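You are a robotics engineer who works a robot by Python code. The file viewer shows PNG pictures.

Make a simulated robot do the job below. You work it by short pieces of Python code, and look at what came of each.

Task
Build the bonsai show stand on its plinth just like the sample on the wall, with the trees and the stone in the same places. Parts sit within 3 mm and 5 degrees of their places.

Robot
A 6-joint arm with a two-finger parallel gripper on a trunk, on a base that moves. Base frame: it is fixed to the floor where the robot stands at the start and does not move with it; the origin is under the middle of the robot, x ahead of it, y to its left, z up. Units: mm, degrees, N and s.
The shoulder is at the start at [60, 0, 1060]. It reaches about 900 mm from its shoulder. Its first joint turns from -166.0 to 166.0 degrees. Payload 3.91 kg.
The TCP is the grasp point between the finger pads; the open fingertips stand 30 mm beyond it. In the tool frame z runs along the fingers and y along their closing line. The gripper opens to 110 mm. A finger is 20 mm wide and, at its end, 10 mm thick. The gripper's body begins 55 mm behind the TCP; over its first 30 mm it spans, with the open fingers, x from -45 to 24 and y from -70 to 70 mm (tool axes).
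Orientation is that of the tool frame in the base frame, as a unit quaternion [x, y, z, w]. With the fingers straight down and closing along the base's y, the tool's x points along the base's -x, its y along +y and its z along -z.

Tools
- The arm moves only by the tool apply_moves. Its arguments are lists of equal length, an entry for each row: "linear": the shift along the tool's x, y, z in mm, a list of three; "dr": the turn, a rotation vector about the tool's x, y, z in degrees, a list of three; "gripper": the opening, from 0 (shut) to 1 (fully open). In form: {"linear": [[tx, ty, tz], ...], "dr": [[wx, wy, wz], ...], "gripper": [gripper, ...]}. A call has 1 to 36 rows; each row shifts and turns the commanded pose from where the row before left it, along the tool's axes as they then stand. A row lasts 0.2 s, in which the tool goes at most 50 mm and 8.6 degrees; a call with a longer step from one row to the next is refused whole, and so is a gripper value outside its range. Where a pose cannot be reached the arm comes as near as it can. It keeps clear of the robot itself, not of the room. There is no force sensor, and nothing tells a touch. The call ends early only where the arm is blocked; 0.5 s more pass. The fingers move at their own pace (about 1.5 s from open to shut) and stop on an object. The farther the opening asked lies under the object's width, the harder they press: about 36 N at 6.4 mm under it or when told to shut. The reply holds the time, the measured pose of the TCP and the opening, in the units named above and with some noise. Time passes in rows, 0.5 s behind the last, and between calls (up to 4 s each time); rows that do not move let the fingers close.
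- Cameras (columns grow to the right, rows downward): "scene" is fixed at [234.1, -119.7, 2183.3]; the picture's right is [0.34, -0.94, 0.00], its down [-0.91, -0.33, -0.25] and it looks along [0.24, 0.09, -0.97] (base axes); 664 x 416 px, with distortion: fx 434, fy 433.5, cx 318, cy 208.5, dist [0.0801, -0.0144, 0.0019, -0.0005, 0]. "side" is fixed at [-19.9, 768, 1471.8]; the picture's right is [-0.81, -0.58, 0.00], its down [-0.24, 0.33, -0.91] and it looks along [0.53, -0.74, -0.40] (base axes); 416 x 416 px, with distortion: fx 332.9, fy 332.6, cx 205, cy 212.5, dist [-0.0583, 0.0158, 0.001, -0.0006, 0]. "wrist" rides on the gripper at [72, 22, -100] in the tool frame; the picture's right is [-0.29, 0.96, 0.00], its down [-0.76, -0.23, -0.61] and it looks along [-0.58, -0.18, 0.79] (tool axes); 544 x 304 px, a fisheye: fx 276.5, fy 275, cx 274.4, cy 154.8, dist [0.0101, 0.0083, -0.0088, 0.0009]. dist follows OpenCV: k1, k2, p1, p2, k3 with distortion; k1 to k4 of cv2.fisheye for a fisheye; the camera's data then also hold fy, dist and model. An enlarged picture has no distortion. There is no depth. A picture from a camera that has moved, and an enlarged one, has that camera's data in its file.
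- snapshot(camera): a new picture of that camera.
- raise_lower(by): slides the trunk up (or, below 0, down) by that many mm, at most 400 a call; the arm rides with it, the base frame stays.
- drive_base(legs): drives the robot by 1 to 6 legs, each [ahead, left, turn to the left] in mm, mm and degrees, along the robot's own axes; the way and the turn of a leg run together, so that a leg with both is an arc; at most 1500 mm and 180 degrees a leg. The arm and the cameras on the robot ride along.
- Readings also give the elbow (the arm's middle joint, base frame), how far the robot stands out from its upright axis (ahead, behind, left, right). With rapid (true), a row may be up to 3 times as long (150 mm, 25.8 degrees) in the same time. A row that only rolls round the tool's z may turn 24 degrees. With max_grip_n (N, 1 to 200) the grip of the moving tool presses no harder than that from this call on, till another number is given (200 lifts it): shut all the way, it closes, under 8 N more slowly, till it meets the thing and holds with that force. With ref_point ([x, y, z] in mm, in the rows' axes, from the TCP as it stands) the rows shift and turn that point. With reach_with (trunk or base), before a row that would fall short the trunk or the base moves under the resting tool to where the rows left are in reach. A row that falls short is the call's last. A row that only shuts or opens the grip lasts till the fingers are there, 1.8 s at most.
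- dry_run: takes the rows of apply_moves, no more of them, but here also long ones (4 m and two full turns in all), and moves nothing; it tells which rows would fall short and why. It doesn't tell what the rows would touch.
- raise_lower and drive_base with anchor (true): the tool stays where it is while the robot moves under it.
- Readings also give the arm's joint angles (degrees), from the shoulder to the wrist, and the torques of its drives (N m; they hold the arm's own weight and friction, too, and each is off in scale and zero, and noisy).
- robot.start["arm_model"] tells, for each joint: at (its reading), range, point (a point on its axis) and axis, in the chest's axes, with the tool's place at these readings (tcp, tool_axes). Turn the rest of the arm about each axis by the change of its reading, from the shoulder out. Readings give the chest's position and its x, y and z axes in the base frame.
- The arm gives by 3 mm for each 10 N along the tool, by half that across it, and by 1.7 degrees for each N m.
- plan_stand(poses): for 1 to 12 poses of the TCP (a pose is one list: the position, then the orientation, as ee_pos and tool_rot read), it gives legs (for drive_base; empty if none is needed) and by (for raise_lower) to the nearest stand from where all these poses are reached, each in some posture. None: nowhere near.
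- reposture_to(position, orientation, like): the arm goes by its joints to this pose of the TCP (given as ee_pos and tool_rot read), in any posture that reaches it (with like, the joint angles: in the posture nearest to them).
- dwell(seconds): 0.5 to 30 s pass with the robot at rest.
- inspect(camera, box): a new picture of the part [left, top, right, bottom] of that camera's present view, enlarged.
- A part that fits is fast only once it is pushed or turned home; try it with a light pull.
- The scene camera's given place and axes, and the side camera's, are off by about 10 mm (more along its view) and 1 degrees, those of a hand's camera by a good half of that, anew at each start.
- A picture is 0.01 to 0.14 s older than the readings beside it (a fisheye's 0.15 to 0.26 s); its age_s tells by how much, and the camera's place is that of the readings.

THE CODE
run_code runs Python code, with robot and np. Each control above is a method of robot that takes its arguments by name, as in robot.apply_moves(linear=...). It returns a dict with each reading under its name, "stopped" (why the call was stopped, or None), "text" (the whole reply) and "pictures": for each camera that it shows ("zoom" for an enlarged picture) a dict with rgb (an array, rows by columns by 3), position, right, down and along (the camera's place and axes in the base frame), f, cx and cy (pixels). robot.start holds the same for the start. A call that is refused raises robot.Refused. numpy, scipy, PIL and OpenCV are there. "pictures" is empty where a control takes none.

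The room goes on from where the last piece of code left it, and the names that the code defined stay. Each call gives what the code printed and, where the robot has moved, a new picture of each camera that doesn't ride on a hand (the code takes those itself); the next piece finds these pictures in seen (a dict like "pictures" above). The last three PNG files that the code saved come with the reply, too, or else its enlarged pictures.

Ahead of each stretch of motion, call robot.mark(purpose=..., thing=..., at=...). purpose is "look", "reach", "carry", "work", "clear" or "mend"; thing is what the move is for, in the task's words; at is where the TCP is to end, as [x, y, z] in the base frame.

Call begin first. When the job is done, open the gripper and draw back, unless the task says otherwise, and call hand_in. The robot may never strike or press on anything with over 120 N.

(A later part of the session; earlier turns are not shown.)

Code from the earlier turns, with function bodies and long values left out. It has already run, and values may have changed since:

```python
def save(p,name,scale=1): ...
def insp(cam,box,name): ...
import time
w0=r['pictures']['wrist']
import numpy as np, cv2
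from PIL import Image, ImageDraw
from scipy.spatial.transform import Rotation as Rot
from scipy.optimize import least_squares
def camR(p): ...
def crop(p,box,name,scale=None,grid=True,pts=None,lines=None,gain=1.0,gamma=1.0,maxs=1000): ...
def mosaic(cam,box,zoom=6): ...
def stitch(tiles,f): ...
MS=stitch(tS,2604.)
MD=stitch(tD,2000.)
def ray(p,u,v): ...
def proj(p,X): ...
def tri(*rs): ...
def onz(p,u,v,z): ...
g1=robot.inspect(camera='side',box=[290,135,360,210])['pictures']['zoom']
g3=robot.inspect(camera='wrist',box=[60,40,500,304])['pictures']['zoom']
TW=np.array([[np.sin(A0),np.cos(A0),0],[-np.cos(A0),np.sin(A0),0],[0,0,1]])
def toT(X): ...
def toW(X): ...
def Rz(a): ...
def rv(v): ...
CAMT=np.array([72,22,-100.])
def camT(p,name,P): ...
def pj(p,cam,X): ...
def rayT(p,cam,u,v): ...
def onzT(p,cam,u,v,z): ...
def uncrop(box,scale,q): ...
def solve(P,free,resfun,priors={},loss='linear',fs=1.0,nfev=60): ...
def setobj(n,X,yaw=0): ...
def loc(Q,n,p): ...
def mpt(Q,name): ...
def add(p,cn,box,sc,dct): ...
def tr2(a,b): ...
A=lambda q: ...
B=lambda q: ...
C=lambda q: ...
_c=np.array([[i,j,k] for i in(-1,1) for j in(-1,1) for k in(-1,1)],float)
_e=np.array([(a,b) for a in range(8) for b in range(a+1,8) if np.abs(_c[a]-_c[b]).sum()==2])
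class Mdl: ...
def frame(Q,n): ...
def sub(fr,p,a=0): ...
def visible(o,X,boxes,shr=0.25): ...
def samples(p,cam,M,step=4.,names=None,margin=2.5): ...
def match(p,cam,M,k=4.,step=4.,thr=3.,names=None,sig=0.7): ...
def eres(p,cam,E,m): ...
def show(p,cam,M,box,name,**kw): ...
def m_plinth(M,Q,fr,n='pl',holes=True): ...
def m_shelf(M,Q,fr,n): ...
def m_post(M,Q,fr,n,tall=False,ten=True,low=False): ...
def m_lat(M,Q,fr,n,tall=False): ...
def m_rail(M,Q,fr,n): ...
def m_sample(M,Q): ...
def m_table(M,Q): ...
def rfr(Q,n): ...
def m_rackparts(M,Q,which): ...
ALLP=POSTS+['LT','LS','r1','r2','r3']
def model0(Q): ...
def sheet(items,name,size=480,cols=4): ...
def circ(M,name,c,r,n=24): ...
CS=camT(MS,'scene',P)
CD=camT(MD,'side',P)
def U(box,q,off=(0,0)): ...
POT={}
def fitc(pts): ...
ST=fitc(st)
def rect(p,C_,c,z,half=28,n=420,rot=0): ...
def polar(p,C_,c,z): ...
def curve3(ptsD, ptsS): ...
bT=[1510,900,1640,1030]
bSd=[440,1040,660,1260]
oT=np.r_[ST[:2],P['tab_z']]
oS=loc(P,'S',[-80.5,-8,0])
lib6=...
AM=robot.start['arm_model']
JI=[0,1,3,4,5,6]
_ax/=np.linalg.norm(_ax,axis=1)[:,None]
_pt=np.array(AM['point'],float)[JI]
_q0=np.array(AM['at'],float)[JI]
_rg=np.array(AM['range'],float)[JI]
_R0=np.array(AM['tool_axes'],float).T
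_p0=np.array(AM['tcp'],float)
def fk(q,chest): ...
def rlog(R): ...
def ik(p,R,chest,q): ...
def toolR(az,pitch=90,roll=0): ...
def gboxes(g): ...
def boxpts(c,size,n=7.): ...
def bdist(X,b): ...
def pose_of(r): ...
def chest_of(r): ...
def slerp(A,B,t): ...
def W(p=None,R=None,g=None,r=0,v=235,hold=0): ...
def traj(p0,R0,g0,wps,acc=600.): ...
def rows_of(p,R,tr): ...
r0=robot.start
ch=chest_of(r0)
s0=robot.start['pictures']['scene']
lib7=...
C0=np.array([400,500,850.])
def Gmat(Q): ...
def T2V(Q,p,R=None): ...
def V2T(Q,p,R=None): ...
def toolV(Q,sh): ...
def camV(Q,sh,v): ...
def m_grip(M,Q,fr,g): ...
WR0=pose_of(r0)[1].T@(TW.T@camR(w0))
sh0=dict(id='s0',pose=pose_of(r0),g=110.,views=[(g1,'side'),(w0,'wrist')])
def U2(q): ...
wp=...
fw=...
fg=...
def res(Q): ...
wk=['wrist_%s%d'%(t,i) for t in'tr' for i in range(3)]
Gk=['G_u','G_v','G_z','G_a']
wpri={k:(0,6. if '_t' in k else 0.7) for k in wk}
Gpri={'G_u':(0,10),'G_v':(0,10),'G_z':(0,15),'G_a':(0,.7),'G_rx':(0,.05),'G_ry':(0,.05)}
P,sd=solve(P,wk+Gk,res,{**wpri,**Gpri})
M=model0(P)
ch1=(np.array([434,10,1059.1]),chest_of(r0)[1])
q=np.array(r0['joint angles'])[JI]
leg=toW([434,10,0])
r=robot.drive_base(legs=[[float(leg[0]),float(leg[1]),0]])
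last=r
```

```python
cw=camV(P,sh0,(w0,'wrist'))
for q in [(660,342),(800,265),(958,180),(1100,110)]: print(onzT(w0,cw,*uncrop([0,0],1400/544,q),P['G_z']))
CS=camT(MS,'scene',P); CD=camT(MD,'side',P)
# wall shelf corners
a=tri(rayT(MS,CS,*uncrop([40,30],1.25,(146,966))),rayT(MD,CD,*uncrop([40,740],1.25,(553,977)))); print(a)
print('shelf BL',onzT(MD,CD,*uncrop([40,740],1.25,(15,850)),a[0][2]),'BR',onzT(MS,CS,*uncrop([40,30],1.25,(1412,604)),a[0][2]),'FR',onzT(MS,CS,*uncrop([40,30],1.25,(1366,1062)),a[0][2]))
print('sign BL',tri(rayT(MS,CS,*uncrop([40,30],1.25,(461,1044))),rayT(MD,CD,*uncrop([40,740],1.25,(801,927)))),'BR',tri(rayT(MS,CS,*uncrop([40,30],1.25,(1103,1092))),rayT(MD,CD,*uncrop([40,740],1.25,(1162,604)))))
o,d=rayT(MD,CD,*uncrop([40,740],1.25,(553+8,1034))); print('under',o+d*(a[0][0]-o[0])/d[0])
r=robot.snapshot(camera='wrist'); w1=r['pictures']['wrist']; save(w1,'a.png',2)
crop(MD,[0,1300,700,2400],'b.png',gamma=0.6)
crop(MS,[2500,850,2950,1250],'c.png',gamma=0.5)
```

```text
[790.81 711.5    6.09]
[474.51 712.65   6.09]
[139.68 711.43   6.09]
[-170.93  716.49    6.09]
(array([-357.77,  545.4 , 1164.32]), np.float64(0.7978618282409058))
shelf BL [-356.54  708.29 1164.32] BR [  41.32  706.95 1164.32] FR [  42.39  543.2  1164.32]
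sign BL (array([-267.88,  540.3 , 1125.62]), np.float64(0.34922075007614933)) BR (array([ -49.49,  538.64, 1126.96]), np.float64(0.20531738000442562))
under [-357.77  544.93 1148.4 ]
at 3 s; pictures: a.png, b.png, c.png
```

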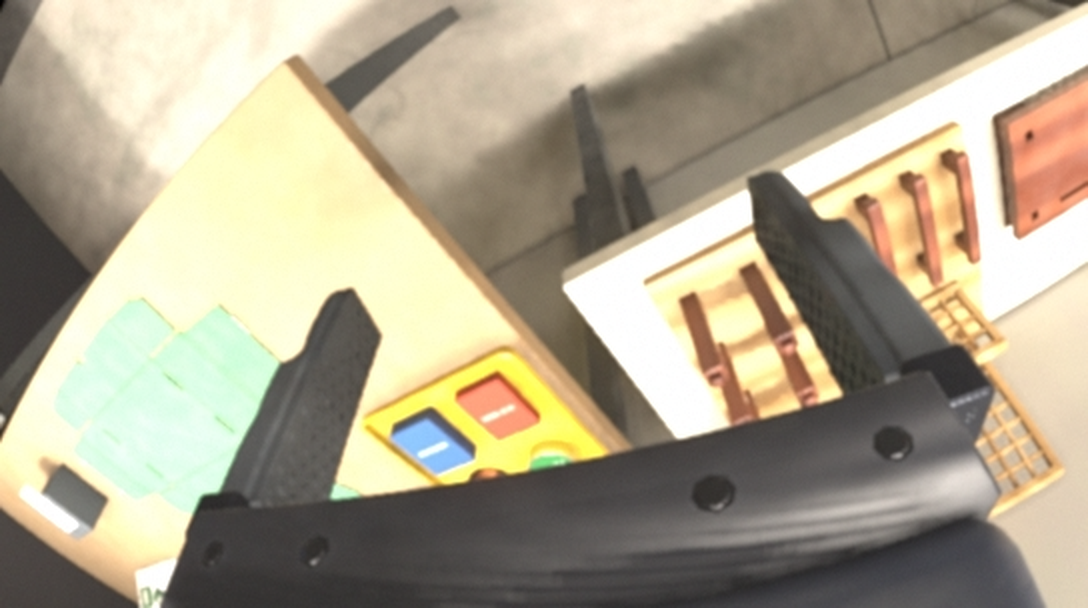

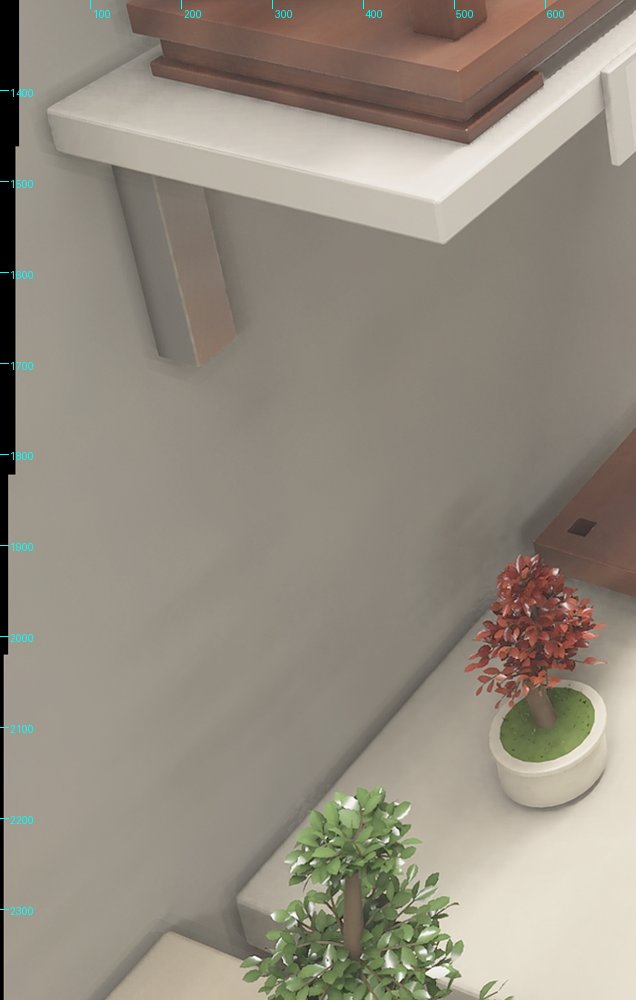

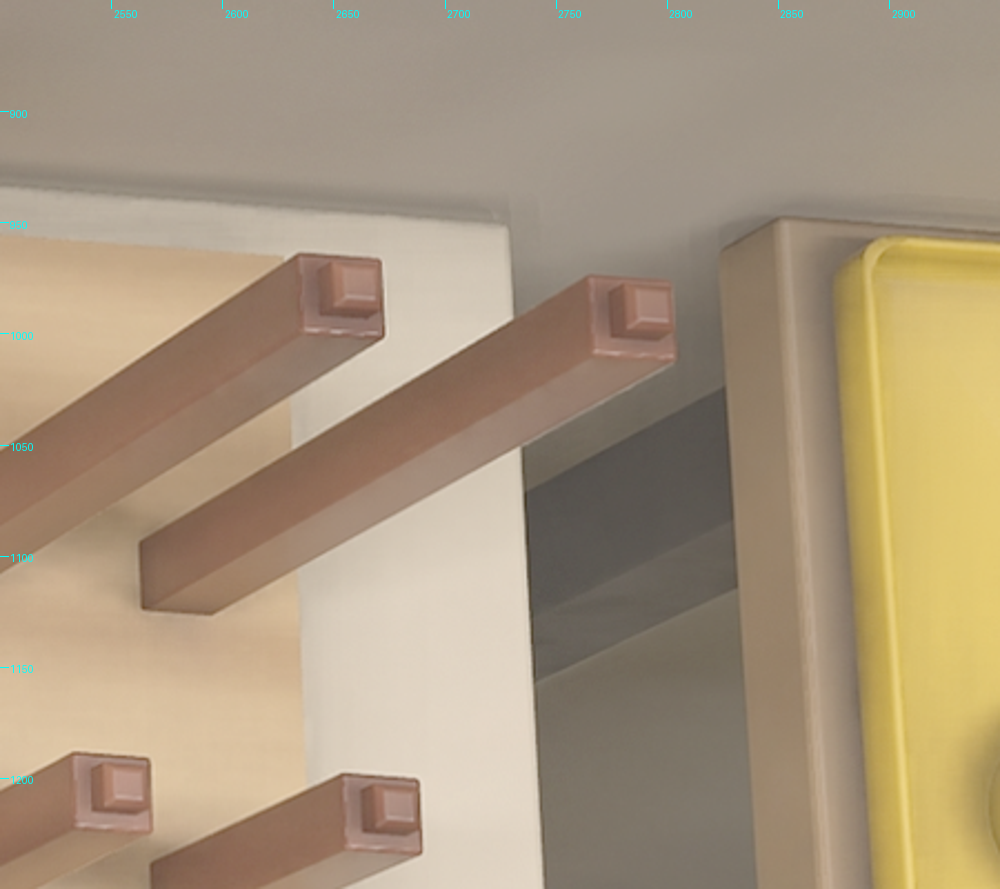

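```python
lib8=r'''
class St: pass
def zoom(cam,X,half,toolpose=None):
    """enlarged picture round the point X (vision frame)"""
    if cam=='wrist':
        p=w0; c=camV(P,dict(id='_',pose=toolpose or S.meas),(w0,'wrist')); q=pj(p,c,X); d=np.linalg.norm(np.asarray(X)-c[0]); h=max(p['f']*half/d,26); Wd,Hd=544,304; hx=hy=h
    else:
        p=robot.start['pictures'][cam]; o,R=camT(p,cam,P); x=(np.asarray(X,float)-o)@R
        q=cv2.projectPoints(x[None],np.zeros(3),np.zeros(3),np.array([[p['f'],0,p['cx']],[0,p['fy'],p['cy']],[0,0,1]]),np.array(p['dist']))[0][0,0]
        Hd,Wd=p['rgb'].shape[:2]; hy=max(p['f']*half/x[2],Hd/12); hx=hy*Wd/Hd
    hx=min(hx,Wd/2); hy=min(hy,Hd/2)
    cx=np.clip(q[0],hx,Wd-hx); cy=np.clip(q[1],hy,Hd-hy)
    return robot.inspect(camera=cam,box=[float(cx-hx),float(cy-hy),float(cx+hx),float(cy+hy)])['pictures']['zoom']
def read(r):
    S.last=r; S.q=np.array(r['joint angles'])[JI]; S.chest=chest_of(r); S.gap=r['finger_gap']; S.tq=np.array(r['joint torques'])[JI]
    w=robot.snapshot(camera='wrist')['pictures']['wrist']; S.w=w
    R=TW.T@camR(w)@WR0.T; S.meas=(toT(r['ee_pos']),R)
    S.log.append((r['clock'],S.cp.copy(),S.cR.copy(),S.meas,S.gap,S.tq,S.q))
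def status():
    p,R=T2V(P,*S.meas)
    print('t',S.last['clock'],'stopped',S.last['stopped'],'| V',p,'| meas-cmd',S.meas[0]-S.cp,'rot',rlog(S.meas[1]@S.cR.T),'| gap',S.gap,'| q',S.q.round(0),'| tq',S.tq)
def cmdV(): return T2V(P,S.cp,S.cR)
def envboxes(skip=()):
    B={}
    M=world(P); 
    for n,b in zip(M.BN,M.B):
        if not any(n.startswith(s) for s in skip): B.setdefault(n,[]).append(b)
    return B
def check(tr,skip=(),held=None,verbose=True):
    B=envboxes(skip); best={}; q=S.q.copy(); qs=[]; worst=0; g=S.gap; prev=(S.cp,S.cR)
    for i,(p,R,gc) in enumerate(tr):
        q,e=ik(p,R,S.chest,q); qs.append(q); worst=max(worst,e); _,_,a,b,c=fk(q,S.chest)
        g=g+np.clip(max(gc,held[1] if held else 0)-g,-14,14)
        for t in(0.5,1):
            pv,Rv=T2V(P,prev[0]+(p-prev[0])*t,slerp(prev[1],R,t))
            parts=[(n,pv+boxpts(cc,s)@Rv.T,0) for n,cc,s in gboxes(g)]
            if held: parts.append(('held',pv+held[0]@Rv.T,0))
            if t==1: parts+=[('fore',np.array([T2V(P,x) for x in np.linspace(b,c,12)]),50),('upper',np.array([T2V(P,x) for x in np.linspace(a,b,10)]),62)]
            X=np.vstack([x for _,x,_ in parts]); nm=np.concatenate([[n]*len(x) for n,x,_ in parts]); rad=np.concatenate([[r]*len(x) for _,x,r in parts])
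            for n,bs in B.items():
                for bb in bs:
                    if bdist(pv[None],bb)[0]>520: continue
                    d=bdist(X,bb)-rad; j=d.argmin()
                    key=(n,'held' if nm[j]=='held' else 'arm')
                    if key not in best or d[j]<best[key][0]: best[key]=(round(float(d[j]),1),str(nm[j]),i)
        prev=(p,R)
    qs=np.array(qs)
    if verbose: print('rows',len(tr),'ik',round(worst,2),'qend',qs[-1].round(0),'maxstep',np.abs(np.diff(np.vstack([S.q,qs]),axis=0)).max(0).round(0),'near',{k[0]:v for k,v in sorted(best.items(),key=lambda kv:-kv[1][0]) if v[0]<25})
    return worst,best
def plan(wps):
    w2=[]
    for w in wps:
        w=dict(w)
        if w['p'] is not None: w['p']=V2T(P,w['p'])
        if w['R'] is not None: w['R']=Gmat(P)[0].T@w['R']
        w2.append(w)
    return traj(S.cp,S.cR,S.g,w2)
def go(wps,purpose=None,thing=None,**kw):
    tr=plan(wps)
    if purpose: robot.mark(purpose=purpose,thing=thing,at=[round(float(x),1) for x in toW(tr[-1][0])])
    for i in range(0,len(tr),36):
        part=tr[i:i+36]; r=robot.apply_moves(**rows_of(S.cp,S.cR,part),**kw)
        S.cp,S.cR,S.g=part[-1]; read(r)
        if r['stopped']: status(); print(r['text']); raise RuntimeError('stopped: '+str(r['stopped']))
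    status(); return r
_box0=Mdl.box
def _box(s,name,fr,c,size,edges='all',occ=True,sil=False):
    if not hasattr(s,'BN'): s.BN=[]
    if occ: s.BN.append(name)
    _box0(s,name,fr,c,size,edges,occ,sil)
if not getattr(Mdl,'patched',False): Mdl.box=_box; Mdl.patched=True
def m_tree(M,n,c,H=135):
    fr=(np.array(c,float),np.eye(3)); M.box(n+'pot',fr,[0,0,15],[46,46,30],None); M.box(n+'crown',fr,[0,0,(H+68)/2],[56,56,H-68],None); M.box(n+'trunk',fr,[0,0,50],[14,14,40],None)
def slotfr(Q,k):
    fr=frame(Q,'pl'); pu,pv,H,T=Q['pu'],Q['pv'],Q['H'],Q['shT']
    D={'BL':[-pu,pv/2,0],'FL':[-pu,-pv/2,0],'BM':[0,pv/2,0],'FM':[0,-pv/2,0],'BR':[pu,pv/2,0],'FR':[pu,-pv/2,0],'BU':[0,pv/2,H+T],'FU':[0,-pv/2,H+T],'LS':[-pu/2,pv/2,0],'LT':[pu/2,pv/2,0],'lo':[-pu/2,0,H+T],'up':[pu/2,0,2*H+2*T],'RL':[-pu,0,H+T],'RM':[0,0,2*H+2*T],'RR':[pu,0,2*H+2*T],'ST':[-80,-8,0],'Y':[80,-8,0],'R':[-80,0,H+T],'G':[80,0,2*H+2*T]}
    return sub(fr,D[k])
def m_part(M,Q,k,fr,n=None,**kw):
    n=n or '@'+k
    if k in('BL','FL','BM','FM','BU','FU','BR','FR'): m_post(M,Q,fr,n,k in('BR','FR'),**kw)
    elif k in('LS','LT'): m_lat(M,Q,fr,n,k=='LT')
    elif k in('lo','up'): m_shelf(M,Q,fr,n)
    elif k in('RL','RM','RR'): m_rail(M,Q,fr,n)
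    elif k=='ST': M.box(n,fr,[0,0,29],[44,44,58],None)
    else: m_tree(M,n,fr[0])
def world(Q,state=None):
    rack,built,loose=state or (S.rack,S.built,S.loose)
    M=Mdl(); m_table(M,Q); m_plinth(M,Q,frame(Q,'pl')); m_rackparts(M,Q,rack); I=(np.zeros(3),np.eye(3))
    for k in built: m_part(M,Q,k,slotfr(Q,k))
    for n in loose:
        if n in('shF','shB'): m_shelf(M,Q,frame(Q,n),n)
        elif n=='ST': M.box('stone',I,[ST[0],ST[1],Q['tab_z']+29],[44,44,58],None)
        else: m_tree(M,'tree'+n,[*POT[n][:2],Q['tab_z']])
    for s in(-1,1): M.box('batten',I,[-79+s*41,541,Q['tab_z']+8],[16,280,16],None)
    M.box('wall',(np.array([0,708.,0]),Rz(-0.28)),[0,50,1000],[4000,100,2000],None)
    M.box('sample',I,[-158,625,1375],[400,166,454],None); M.box('sign',I,[-158,541,1145],[222,8,42],None)
    return M
def shot(name,pts=(),held=None):
    """pts: list of (camera, point, half size)"""
    v=[(S.w,'wrist')]+[(zoom(c,X,h),c) for c,X,h in pts]
    sh=dict(id=name,pose=S.meas,cmd=(S.cp.copy(),S.cR.copy()),g=S.gap,views=v,state=(list(S.rack),list(S.built),list(S.loose)),held=held); SH[name]=sh; return sh
def smodel(Q,sh):
    M=world(Q,sh['state']); fr=toolV(Q,sh); m_grip(M,Q,fr,Q.get(sh['id']+'_g',sh['g']))
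    if sh.get('held'):
        k,h=sh['held']; m_part(M,Q,k,heldfr(Q,sh),'held',**({'low':True} if k in('BL','FL','BM','FM','BU','FU','BR','FR') else {}))
    return M
def heldfr(Q,sh):
    k,h=sh['held']; p,R=toolV(Q,sh)
    return p+R@np.array([Q[h+'_%d'%i] for i in range(3)]),R@rv([Q[h+'_%d'%i] for i in(3,4,5)])@S.hR[h]
def showshot(sh,name='a.png',size=700,cols=2,views=None,gamma=0.8,over=True):
    M=smodel(P,sh); vs=[sh['views'][i] for i in (views or range(len(sh['views'])))]; rows=(len(vs)+cols-1)//cols
    O=Image.new('RGB',(size*min(cols,len(vs)),size*rows))
    for i,v in enumerate(vs):
        H,Wd=v[0]['rgb'].shape[:2]; b=[0,0,Wd,H]
        if v[1]=='scene': b=[(Wd-H)//2-40,0,(Wd+H)//2+40,H]
        im=show(v[0],camV(P,sh,v),M,b,None,maxs=size,gamma=gamma) if over else crop(v[0],b,None,maxs=size,gamma=gamma)
        O.paste(im,((i%cols)*size,(i//cols)*size))
    O.save(name)
'''
open('lib8.py','w').write(lib8); exec(lib8)
S=St(); SH={}; S.log=[]; S.hR={}
S.cp,S.cR=toT(last['ee_pos']),TW.T@camR(w1)@WR0.T; S.g=110.
S.rack=list(ALLP); S.built=[]; S.loose=['shF','shB','ST','Y','R','G']
read(last); status()
sh0['state']=(list(S.rack),[],list(S.loose)); SH['s0']=sh0
shot('s1',[('side',T2V(P,S.meas[0]),60),('wrist',[650,480,820],150)])
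RP=Rz(P['pl_a'])@toolR(-90)
f1=rfr(P,'f1')[0]
wps=[W(f1+[0,-25,175],RP,42,r=40),W(f1+[0,0,150],RP,42)]
check(plan(wps))
go(wps,'reach','short post')
sh=shot('s2',[('side',f1+[0,0,130],60),('scene',f1+[0,0,110],60),('wrist',f1+[0,0,90],70)])
showshot(sh)
```

```text
t 2.7 stopped None | V [ 778.03  204.71 1101.29] | meas-cmd [0. 0. 0.] rot [0. 0. 0.] | gap 110.0 | q [ 53.  12.  94.   0.  74. -53.] | tq [-0.12 -9.38 -7.51 -0.18 -0.1   0.07]
rows 9 ik 0.0 qend [ 15.  35.  92.   0.  53. -30.] maxstep [6. 4. 3. 0. 3. 4.] near {'f1': (23.1, 'tip', 8), 'f1t': (20.2, 'tip', 8)}
t 5.4 stopped None | V [665.75 448.07 949.89] | meas-cmd [ 0.03  1.18 -1.02] rot [-0.02 -0.15 -0.16] | gap 42.3 | q [ 15.  35.  92.  -0.  53. -30.] | tq [ -0.09 -15.64  -5.83  -0.09  -0.11   0.  ]
at 5 s; pictures: scene, side, a.png
```

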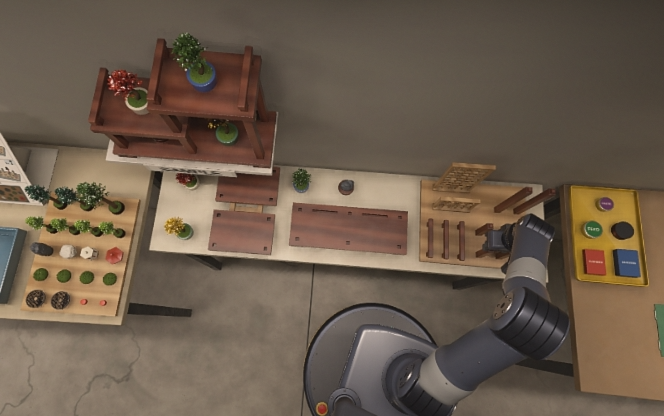

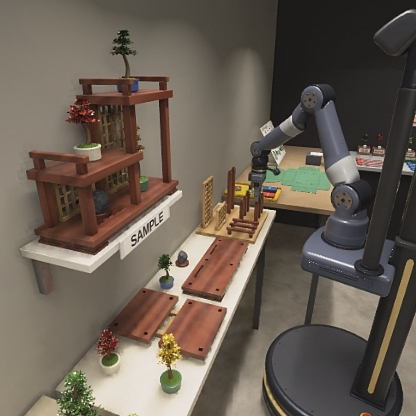

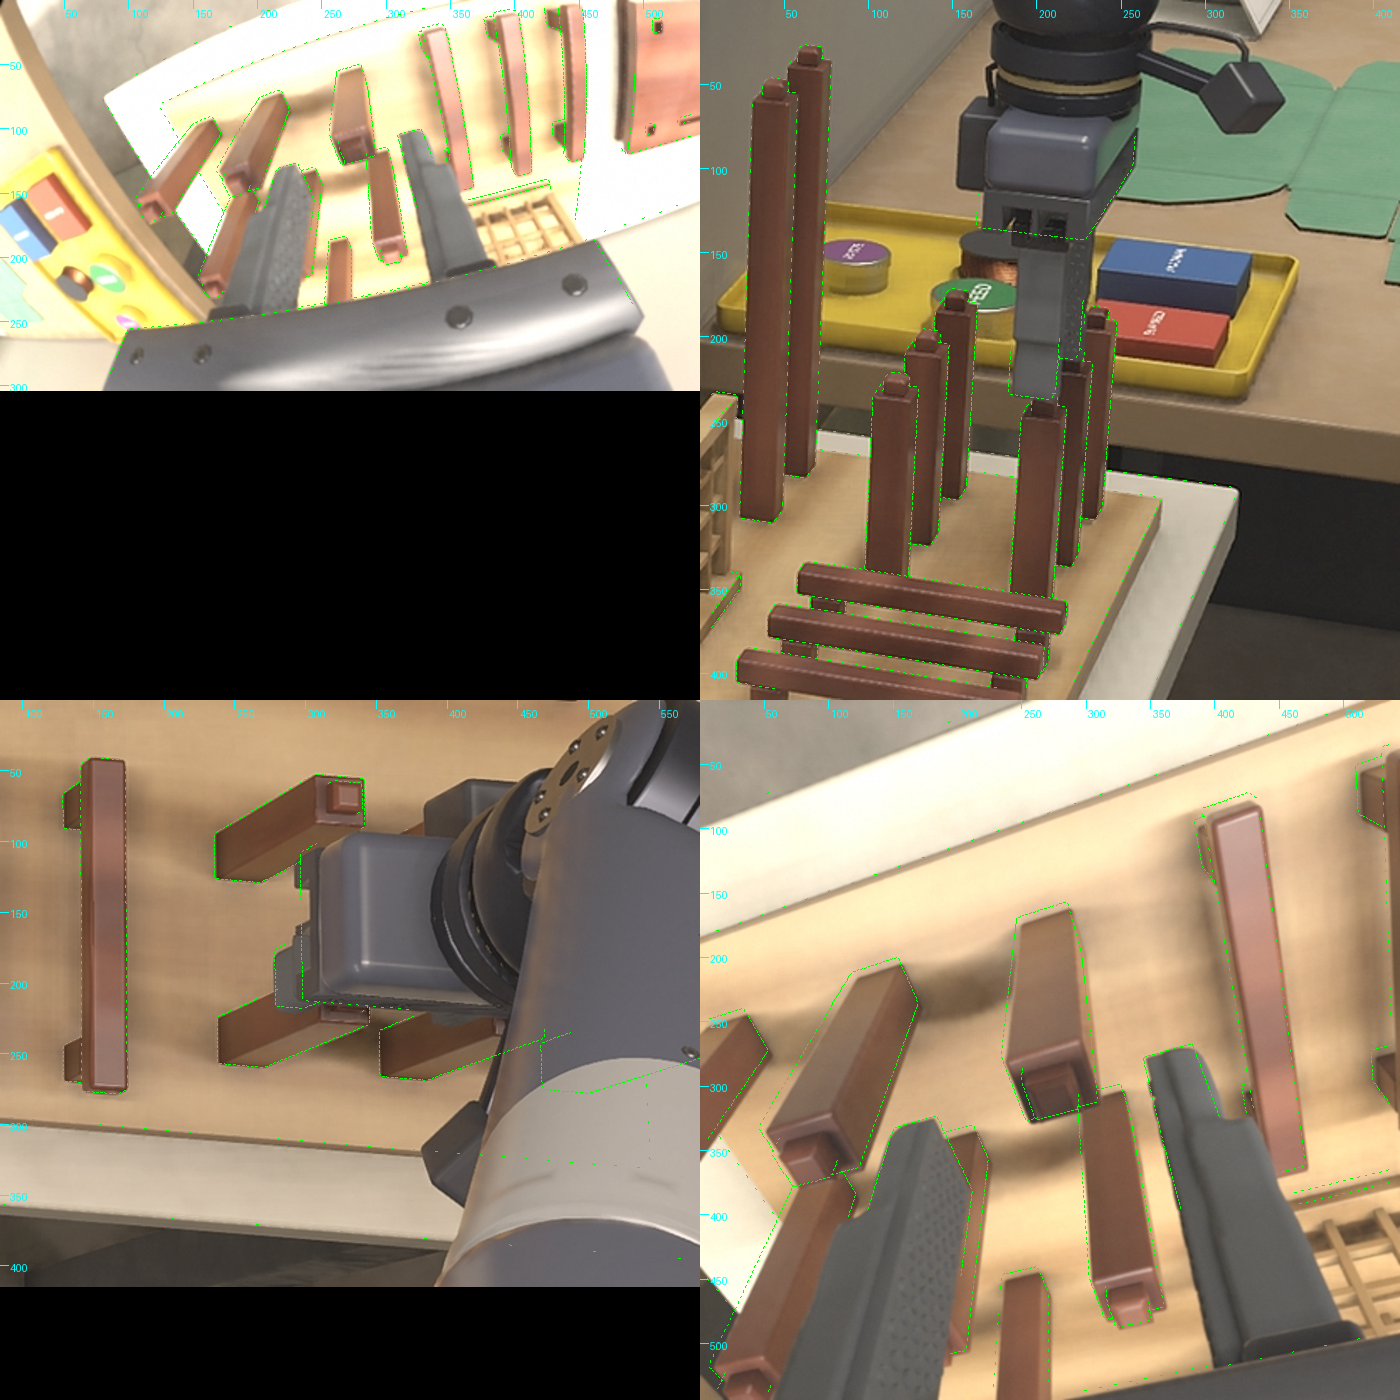

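```python
lib9=r'''
gk=['fin0','finT','finW','finZ','railZ','railX','railY']
gpri={'fin0':(0,.3),'finT':(9.5,.7),'finW':(19.6,.4),'finZ':(30,.2),'railZ':(-55,1),'railX':(24,1),'railY':(52,2)}
def shotkeys(sh):
    k=sh['id']; pri={}
    for i in range(6):
        P.setdefault(k+'_n%d'%i,0.); pri[k+'_n%d'%i]=(0,0.4 if i<3 else 0.08)
    P.setdefault(k+'_g',sh['g']); pri[k+'_g']=(sh['g'],0.3)
    return pri
def vnames(sh,v,extra=()):
    if v[1]=='wrist': return None
    return ['gf','gr','held']+list(extra)
def fit(shots,free,pri,ks=(6,3,2),nuis=True,names=None,wsig=0.8):
    global P
    pri=dict(pri); free=list(free)
    if nuis:
        for sh in shots:
            pr=shotkeys(sh); pri.update(pr); free+=list(pr)
    for k in ks:
        ms=[]
        for sh in shots:
            M=smodel(P,sh); l=[]
            for v in sh['views']:
                kk=k*(0.5 if v[0].get('model')=='fisheye' else 1)*(0.6 if v[1]!='wrist' else 1)
                l.append(match(v[0],camV(P,sh,v),M,k=max(kk,1.5),step=6 if v[1]=='wrist' else 4,names=names or vnames(sh,v),thr=4))
            ms.append(l)
        x0=np.array([P[q] for q in free]); cache={}
        def dep(sh): 
            ids=[s['id'] for s in shots if s is not sh]
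            return [q for q in free if not any(q.startswith(i+'_n') or q==i+'_g' for i in ids)]
        deps=[dep(sh) for sh in shots]
        def res(Q):
            out=[]
            for j,(sh,l) in enumerate(zip(shots,ms)):
                key=(j,)+tuple(Q[q] for q in deps[j])
                if key not in cache:
                    E=smodel(Q,sh).edges()
                    cache[key]=np.concatenate([eres(v[0],camV(Q,sh,v),E,m)/((1.5 if v[0].get('model')=='fisheye' else 2.5*wsig) if v[1]=='wrist' else 1.0) if len(m['I']) else np.zeros(0) for v,m in zip(sh['views'],l)])
                out.append(cache[key])
            return np.concatenate(out)
        P,sd=solve(P,free,res,pri,loss='cauchy',fs=0.7,nfev=12)
    for sh,l in zip(shots,ms):
        E=smodel(P,sh).edges()
        print(sh['id'],[(v[1],len(m['I']),round(float(np.median(np.abs(eres(v[0],camV(P,sh,v),E,m)))),2)) for v,m in zip(sh['views'],l) if len(m['I'])],np.array([P.get(sh['id']+'_n%d'%i,0) for i in range(6)]),round(P.get(sh['id']+'_g',0)-sh['g'],2))
    print(' | '.join('%s %.2f(%.2f)'%(k,P[k],sd[k]) for k in free if not(k[0]=='s' and k[1].isdigit())))
    return sd
'''
open('lib9.py','w').write(lib9); exec(lib9)
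sh0['views']=[(w0,'wrist'),(g1,'side'),(g3,'wrist')]
t0=time.time()
fit([SH['s0'],SH['s1'],SH['s2']],wk+Gk+['G_rx','G_ry']+gk,{**wpri,**Gpri,**gpri},ks=(8,4,3))
print(time.time()-t0); status()
showshot(SH['s2'],views=[1,3])
```

```text
s0 [('wrist', 333, 0.39), ('side', 86, 0.21), ('wrist', 340, 0.37)] [-0.23  0.68  0.2  -0.06 -0.06 -0.04] 0.01
s1 [('wrist', 303, 0.48), ('side', 51, 0.23), ('wrist', 524, 0.49)] [ 0.8  -0.73 -0.08  0.05  0.1  -0.  ] 0.08
s2 [('wrist', 490, 0.43), ('side', 46, 0.33), ('scene', 39, 0.32), ('wrist', 567, 0.45)] [-0.57  0.06 -0.12  0.09  0.01 -0.07] 0.17
wrist_t0 2.58(0.15) | wrist_t1 0.70(0.16) | wrist_t2 4.45(0.27) | wrist_r0 0.50(0.05) | wrist_r1 -0.08(0.06) | wrist_r2 0.65(0.04) | G_u -0.52(0.37) | G_v 2.41(0.32) | G_z 5.37(0.39) | G_a 0.18(0.05) | G_rx -0.03(0.04) | G_ry 0.02(0.04) | fin0 0.53(0.12) | finT 9.32(0.13) | finW 19.52(0.14) | finZ 29.99(0.20) | railZ -54.95(0.25) | railX 22.79(0.11) | railY 55.01(0.15)
11.428217887878418
t 5.4 stopped None | V [666.8  446.61 949.12] | meas-cmd [ 0.03  1.18 -1.02] rot [-0.02 -0.15 -0.16] | gap 42.3 | q [ 15.  35.  92.  -0.  53. -30.] | tq [ -0.09 -15.64  -5.83  -0.09  -0.11   0.  ]
at 5 s; pictures: a.png
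```

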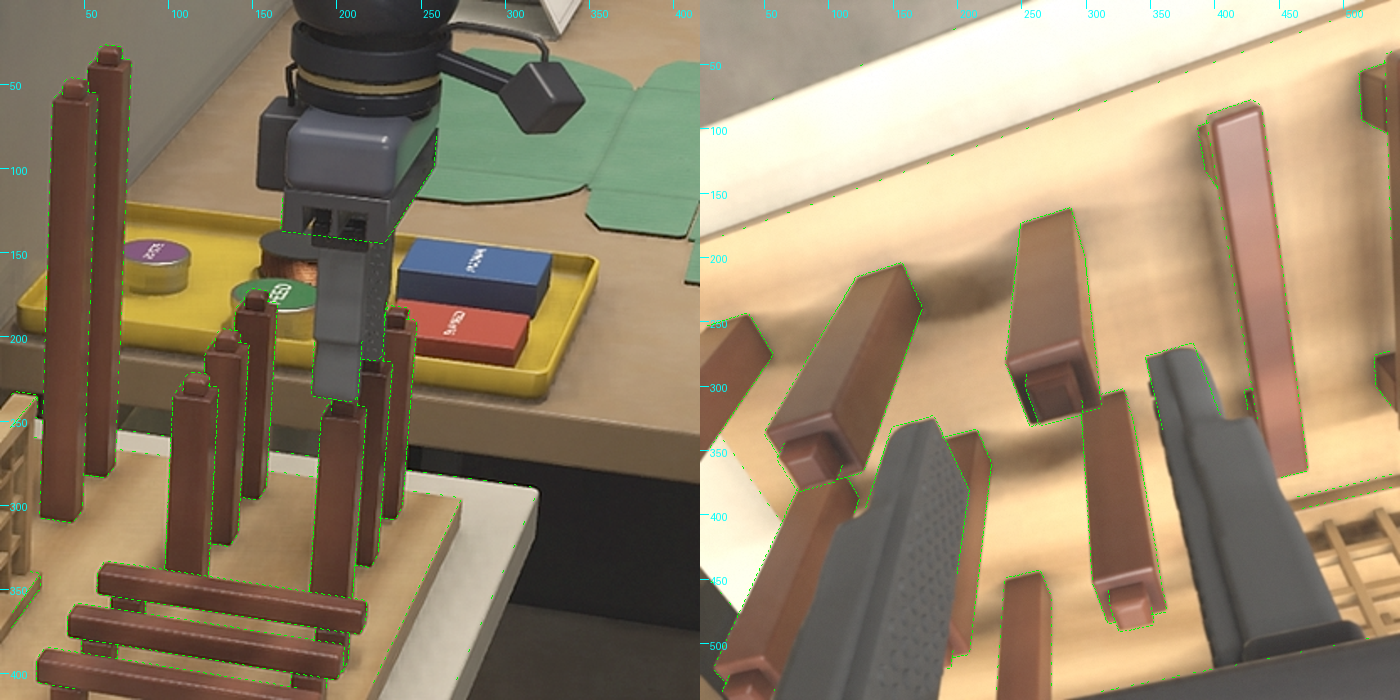

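```python
lib10=r'''
def addbias(sh,w=1.):
    p,R=V2T(P,*toolV(P,sh)); cp,cR=sh['cmd']
    S.bt=[b for b in getattr(S,'bt',[]) if b[0]!=sh['id']]+[(sh['id'],p,R,p-cp,rlog(R@cR.T))]
    print('bias',p-cp,rlog(R@cR.T),'actual V',toolV(P,sh)[0])
def bias(p,R):
    if not getattr(S,'bt',None): return np.zeros(3),np.zeros(3)
    n=len(S.bt); w=np.array([(1+2*(i==n-1))/(25+np.linalg.norm(b[1]-p)+3*np.linalg.norm(rlog(b[2].T@R)))**3*0.9**(n-1-i) for i,b in enumerate(S.bt)]); w/=w.sum()
    return w@np.array([b[3] for b in S.bt]),w@np.array([b[4] for b in S.bt])
def plan(wps,local=None):
    w2=[]; cp,cR=S.meas
    for w in wps:
        w=dict(w)
        if w['p'] is not None: cp=V2T(P,w['p'])
        if w['R'] is not None: cR=Gmat(P)[0].T@w['R']
        b,br=(S.bt[-1][3:5] if w.get('loc') else bias(cp,cR))
        if w['p'] is not None: w['p']=cp-b
        if w['R'] is not None: w['R']=rv(-br)@cR
        w2.append(w)
    return traj(S.cp,S.cR,S.g,w2)
def L(*a,**k):
    w=W(*a,**k); w['loc']=True; return w
def sethold(k,h,objfr,toolfr):
    """object frame in the tool, as expected at the grasp"""
    p,R=toolfr; x=R.T@(objfr[0]-p); S.hR[h]=R.T@objfr[1]
    for i in range(3): P[h+'_%d'%i]=x[i]; P[h+'_%d'%(i+3)]=0.
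    S.held=(k,h); S.h0={h+'_%d'%i:P[h+'_%d'%i] for i in range(6)}
def toolfor(objfr,h=None):
    h=h or S.held[1]; Rr=rv([P[h+'_%d'%i] for i in(3,4,5)])@S.hR[h]; R=objfr[1]@Rr.T
    return objfr[0]-R@np.array([P[h+'_%d'%i] for i in range(3)]),R
def heldpts(extra=None):
    k,h=S.held; M=Mdl(); fr=(np.array([P[h+'_%d'%i] for i in range(3)]),rv([P[h+'_%d'%i] for i in(3,4,5)])@S.hR[h])
    m_part(M,P,k,fr,'held',**({'low':True} if k in('BL','FL','BM','FM','BU','FU','BR','FR') else {}))
    return np.vstack([boxpts(np.zeros(3),2*hh,n=8)@R.T+c for c,R,hh in M.B])
def hfit(sh,sp=(1.5,0.5,1.5,0.4,1.0,0.5),ks=(6,3,2),**kw):
    h=sh['held'][1]; hk=[h+'_%d'%i for i in range(6)]
    return fit([sh],hk,{k:(S.h0[k],s) for k,s in zip(hk,sp)},ks=ks,**kw)
def where(sh,k=None):
    k=k or sh['held'][0]; p,R=heldfr(P,sh); o,Rs=slotfr(P,k); print('part - place',Rs.T@(p-o),'rot',rlog(Rs.T@R)); return Rs.T@(p-o)
UP=np.array([0,0,1.])
'''
open('lib10.py','w').write(lib10); exec(lib10)
addbias(SH['s2'])
GZ=63.
fr=(rfr(P,'f1')[0],Rz(P['rack_a']))
RP=Rz(P['pl_a'])@toolR(-90)
tg=fr[0]+GZ*UP
wps=[L(tg,RP,42,v=150),L(g=0)]
check(plan(wps)[:-1],skip=['f1'])
go(wps,'reach','short post')
sethold('BL','h1',fr,(tg,RP)); S.rack.remove('f1')
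sh=shot('s3',[('side',fr[0]+[0,0,70],60),('wrist',fr[0]+[0,0,15],45)],S.held)
hfit(sh); showshot(sh)
tp,tR=toolfor(sub(slotfr(P,'BL'),[0,0,14]))
wps=[L(tg+14*UP,v=80,r=6),W(tg+58*UP,r=25),W([330,500,tg[2]+55],r=150),W(tp,tR)]
check(plan(wps),held=(heldpts(),17));
```

```text
bias [-0.54  1.24 -1.14] [-0.04 -0.24 -0.08] actual V [666.23 446.66 948.99]
rows 4 ik 0.0 qend [ 15.  45.  94.   0.  41. -31.] maxstep [0. 3. 1. 0. 4. 1.] near {'r3': (22.2, 'tip', 3), 'f2': (14.4, 'car', 3), 'f2t': (11.3, 'rail', 3)}
t 7.3 stopped None | V [666.98 444.33 866.72] | meas-cmd [ 0.7  -1.32  1.67] rot [-0.14  0.04 -0.01] | gap 17.4 | q [ 15.  45.  94.   0.  41. -31.] | tq [ -0.17 -16.9   -4.92  -0.09  -0.03   0.05]
s3 [('wrist', 451, 0.47), ('side', 65, 0.26), ('wrist', 110, 0.59)] [-0.52  0.5   0.19 -0.01  0.01 -0.11] 0.38
h1_0 -1.73(0.25) | h1_1 0.27(0.13) | h1_2 63.65(0.57) | h1_3 -0.41(0.20) | h1_4 -0.13(0.41) | h1_5 -0.02(0.44)
rows 16 ik 0.0 qend [-52.  60.  57.  -0.  64.  37.] maxstep [6. 4. 8. 0. 4. 6.] near {'r3': (18.9, 'held', 3), 'r2': (18.6, 'held', 4), 'f2t': (17.9, 'rail', 0), 'r1': (17.9, 'held', 5), 'tab': (16.0, 'held', 0), 'sample': (14.4, 'wrist', 15), 'pl': (7.9, 'held', 15), 'rack': (-0.2, 'held', 0)}
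at 7 s; pictures: scene, side, a.png
```

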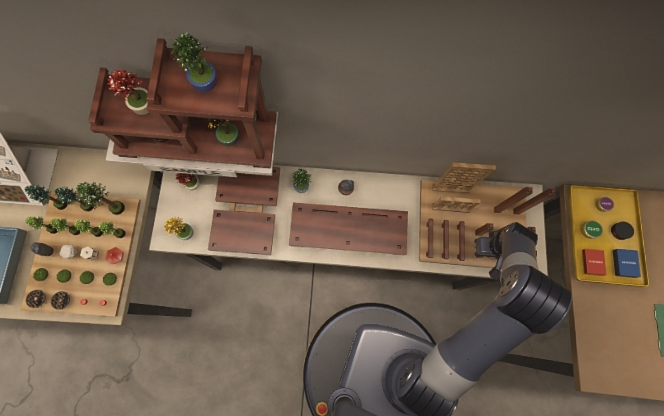

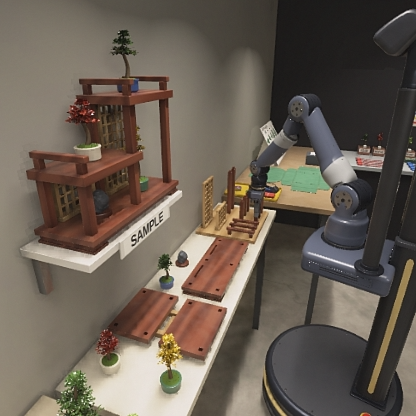

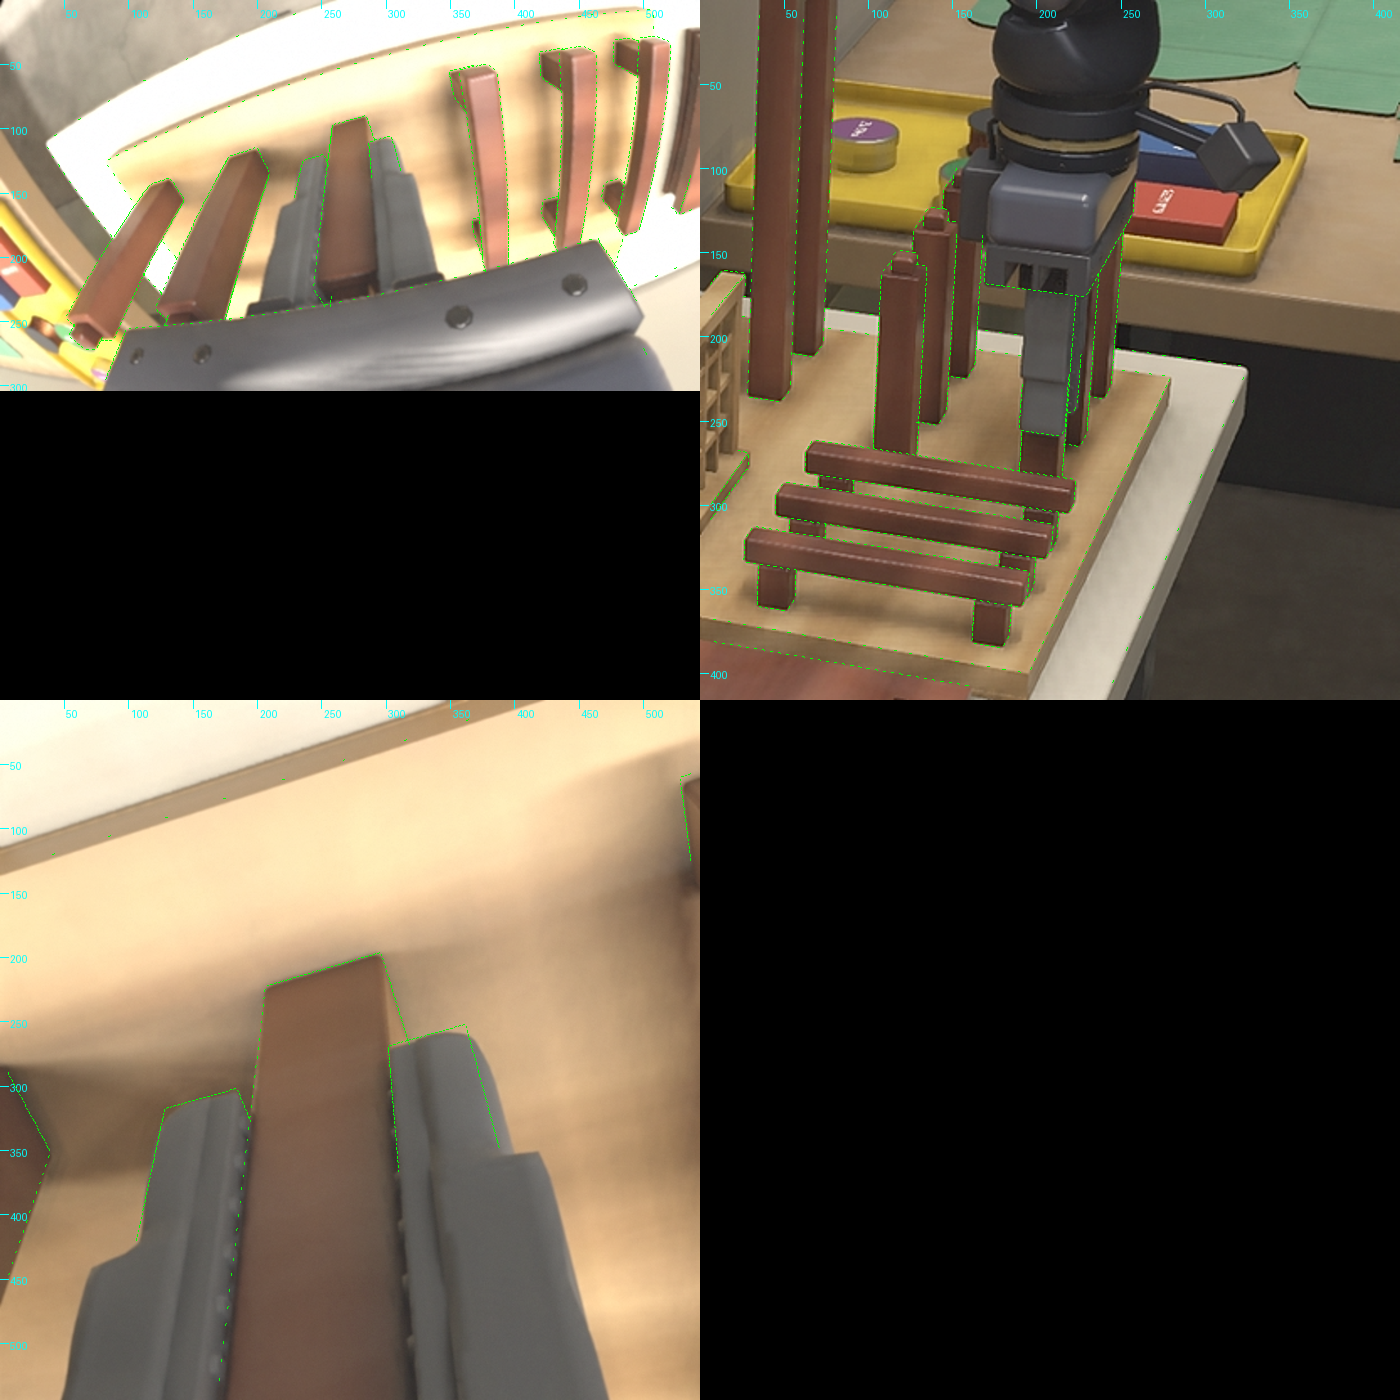

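```python
addbias(sh)
tp,tR=toolfor(sub(slotfr(P,'BL'),[0,0,15]))
wps=[L(tg+14*UP,v=80,r=6),W(tg+58*UP,r=25),W([330,500,tg[2]+55],r=150),W(tp+10*UP,tR,r=8),W(tp,v=60)]
check(plan(wps),held=(heldpts(),17))
go(wps,'carry','short post')
o=slotfr(P,'BL')[0]
sh=shot('s4',[('side',o+[0,0,40],50),('scene',o+[0,0,30],50),('wrist',o+[0,0,5],55)],S.held)
hfit(sh); addbias(sh); where(sh); showshot(sh)
print(S.last['chest position'],S.last['trunk travel left (down, up)'])
```

```text
bias [ 0.18 -0.82  1.86] [-0.14  0.05  0.11] actual V [666.46 444.83 866.91]
rows 16 ik 0.0 qend [-52.  60.  56.  -0.  64.  37.] maxstep [7. 4. 8. 0. 4. 7.] near {'f2t': (18.3, 'rail', 0), 'r3': (17.1, 'held', 3), 'r2': (16.6, 'held', 4), 'tab': (16.4, 'held', 0), 'r1': (16.1, 'held', 5), 'sample': (13.2, 'wrist', 15), 'pl': (6.6, 'held', 15), 'rack': (0.2, 'held', 0)}
t 11.1 stopped None | V [ 96.13 541.74 890.23] | meas-cmd [-0.48 -4.29 -2.23] rot [-0.11  0.01  0.19] | gap 17.4 | q [-52.  60.  57.  -0.  63.  37.] | tq [  0.02 -22.86  -6.88  -0.08  -0.03   0.05]
s4 [('wrist', 392, 0.5), ('side', 119, 0.19), ('scene', 17, 0.42), ('wrist', 138, 0.52)] [-0.94 -0.38  0.97 -0.01  0.02  0.02] 0.25
h1_0 -2.08(0.17) | h1_1 0.14(0.12) | h1_2 64.68(0.29) | h1_3 -0.16(0.16) | h1_4 -0.23(0.21) | h1_5 -0.01(0.45)
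bias [-1.42 -4.67 -1.26] [-0.13  0.02  0.17] actual V [ 95.18 541.36 891.21]
part - place [-1.31 -4.   11.55] rot [ 0.09 -0.22  0.1 ]
[128.3, -406.9, 1060.0] [-500.0, 90.0]
at 11 s; pictures: scene, side, a.png
```

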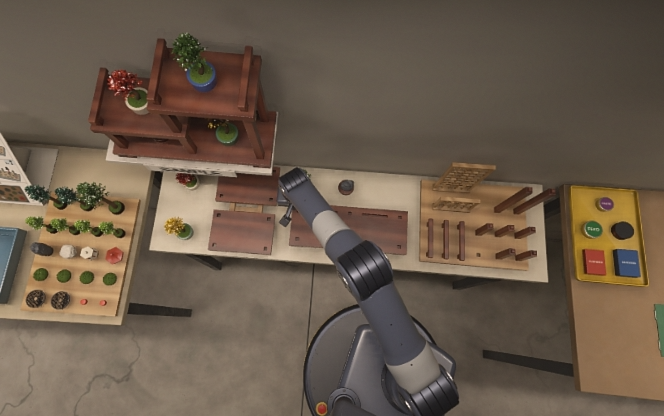

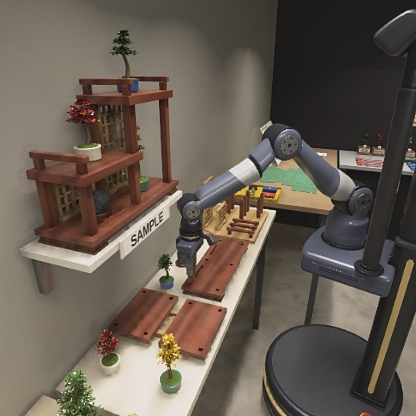

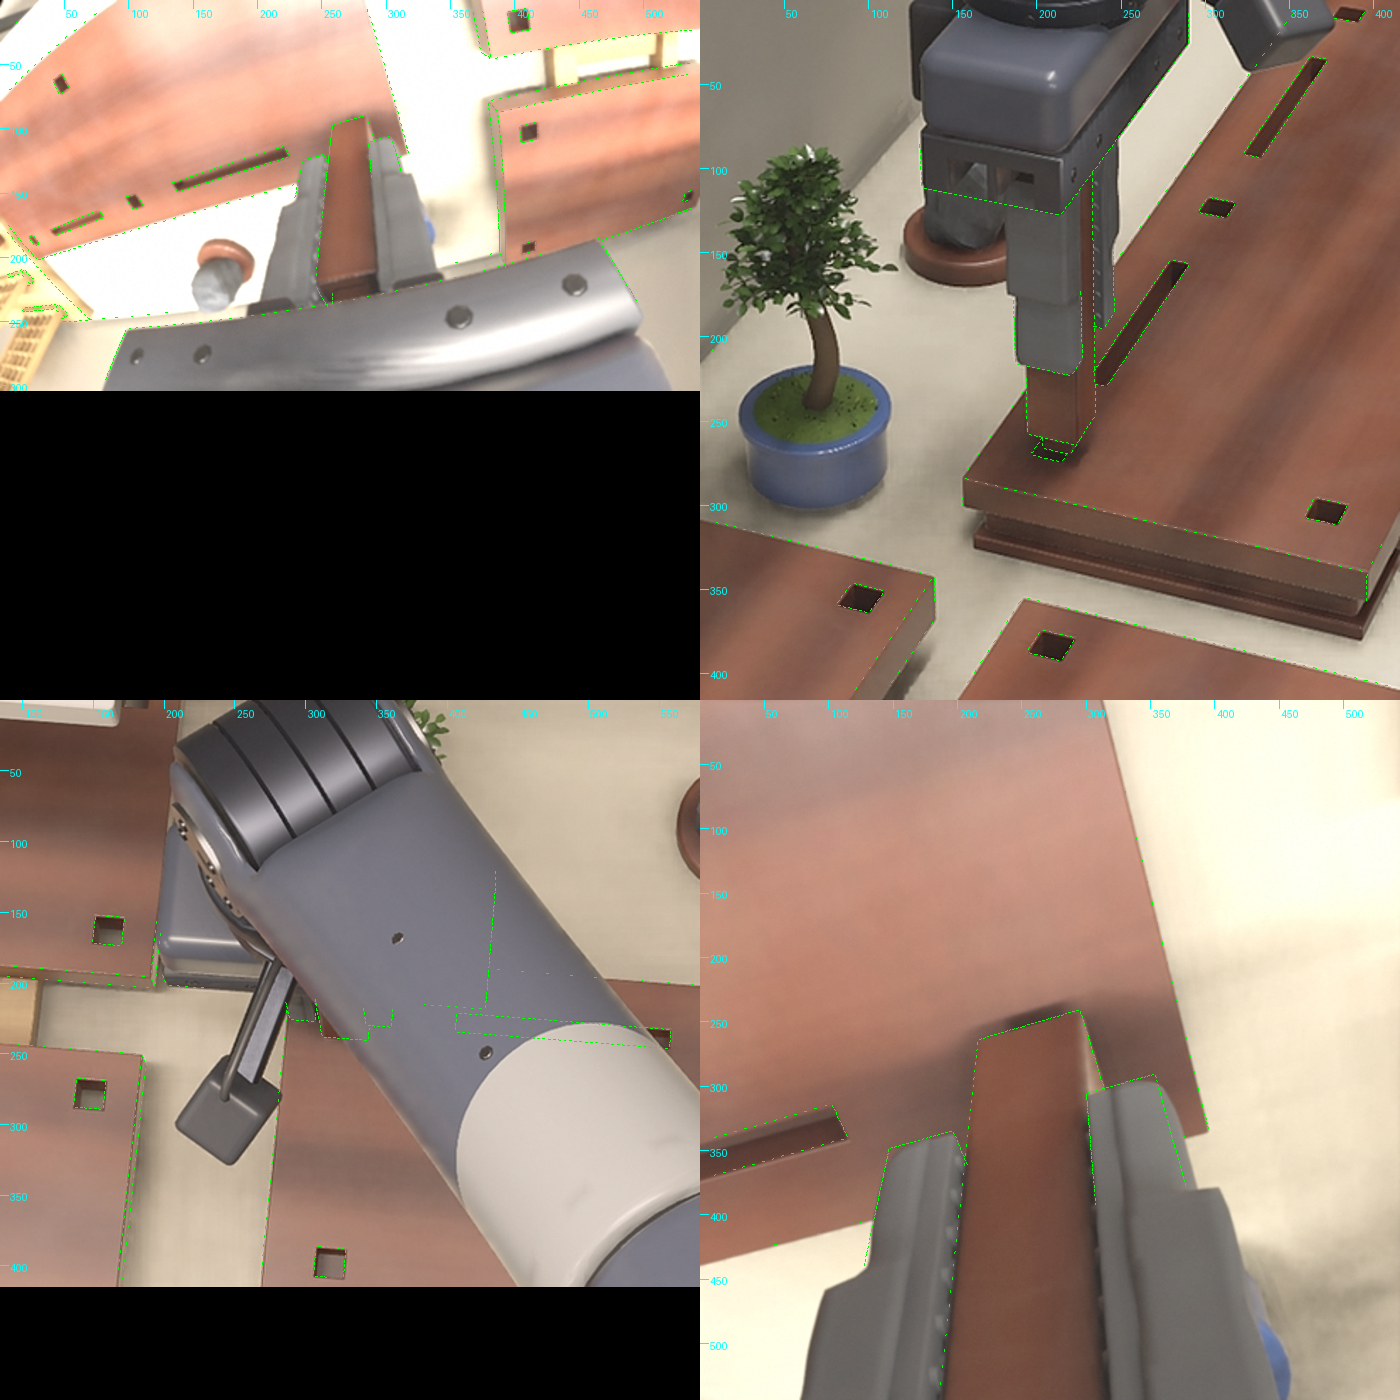

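```python
print('cmd rot vs ideal start',rlog((TW.T@camR(w1)@WR0.T)@pose_of(r0)[1].T))
for i in range(3):
    read(robot.dwell(seconds=0.5)); status()
    sh=shot('s5',[('side',o+[0,0,40],50),('wrist',o+[0,0,5],55)],S.held)
    for k in list(P):
        if k.startswith('s5_'): del P[k]
    hfit(sh); addbias(sh); where(sh)
crop(sh['views'][1][0],[150,210,290,300],'a.png',gamma=0.5)
```

```text
cmd rot vs ideal start [ 0.01  0.06 -0.16]
t 11.6 stopped None | V [ 96.22 541.71 890.43] | meas-cmd [-0.38 -4.32 -2.03] rot [-0.11  0.    0.2 ] | gap 17.4 | q [-52.  60.  57.  -0.  63.  37.] | tq [ -0.26 -22.55  -6.86  -0.1   -0.02   0.07]
s5 [('wrist', 393, 0.46), ('side', 117, 0.19), ('wrist', 144, 0.45)] [-0.84 -0.24  0.95 -0.01  0.    0.03] 0.22
h1_0 -2.05(0.17) | h1_1 0.11(0.12) | h1_2 64.66(0.31) | h1_3 -0.14(0.15) | h1_4 -0.19(0.21) | h1_5 -0.03(0.45)
bias [-1.22 -4.55 -1.08] [-0.11  0.01  0.17] actual V [ 95.39 541.47 891.38]
part - place [-1.06 -3.89 11.75] rot [ 0.07 -0.24  0.11]
t 12.1 stopped None | V [ 96.25 541.81 890.43] | meas-cmd [-0.35 -4.22 -2.03] rot [-0.11  0.    0.2 ] | gap 17.4 | q [-52.  60.  57.  -0.  63.  37.] | tq [ -0.05 -22.48  -7.08  -0.08  -0.02   0.05]
s5 [('wrist', 391, 0.44), ('side', 116, 0.18), ('wrist', 140, 0.49)] [-0.84 -0.31  0.97 -0.01  0.01  0.03] 0.21
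h1_0 -2.07(0.18) | h1_1 0.12(0.13) | h1_2 64.71(0.30) | h1_3 -0.16(0.16) | h1_4 -0.20(0.22) | h1_5 -0.01(0.46)
bias [-1.19 -4.54 -1.06] [-0.11  0.01  0.17] actual V [ 95.41 541.49 891.4 ]
part - place [-1.06 -3.86 11.71] rot [ 0.07 -0.22  0.09]
t 12.6 stopped None | V [ 96.35 541.78 890.43] | meas-cmd [-0.26 -4.25 -2.03] rot [-0.11  0.    0.2 ] | gap 17.4 | q [-52.  60.  57.  -0.  63.  37.] | tq [ -0.21 -22.49  -6.8   -0.11  -0.05   0.05]
s5 [('wrist', 392, 0.47), ('side', 116, 0.18), ('wrist', 140, 0.5)] [-0.93 -0.29  0.94 -0.01  0.01  0.04] 0.21
h1_0 -2.07(0.17) | h1_1 0.13(0.13) | h1_2 64.71(0.30) | h1_3 -0.14(0.16) | h1_4 -0.23(0.22) | h1_5 -0.01(0.45)
bias [-1.19 -4.53 -1.09] [-0.12  0.01  0.16] actual V [ 95.42 541.49 891.37]
part - place [-1.05 -3.86 11.68] rot [ 0.1  -0.24  0.09]
at 13 s; pictures: scene, side, a.png
```

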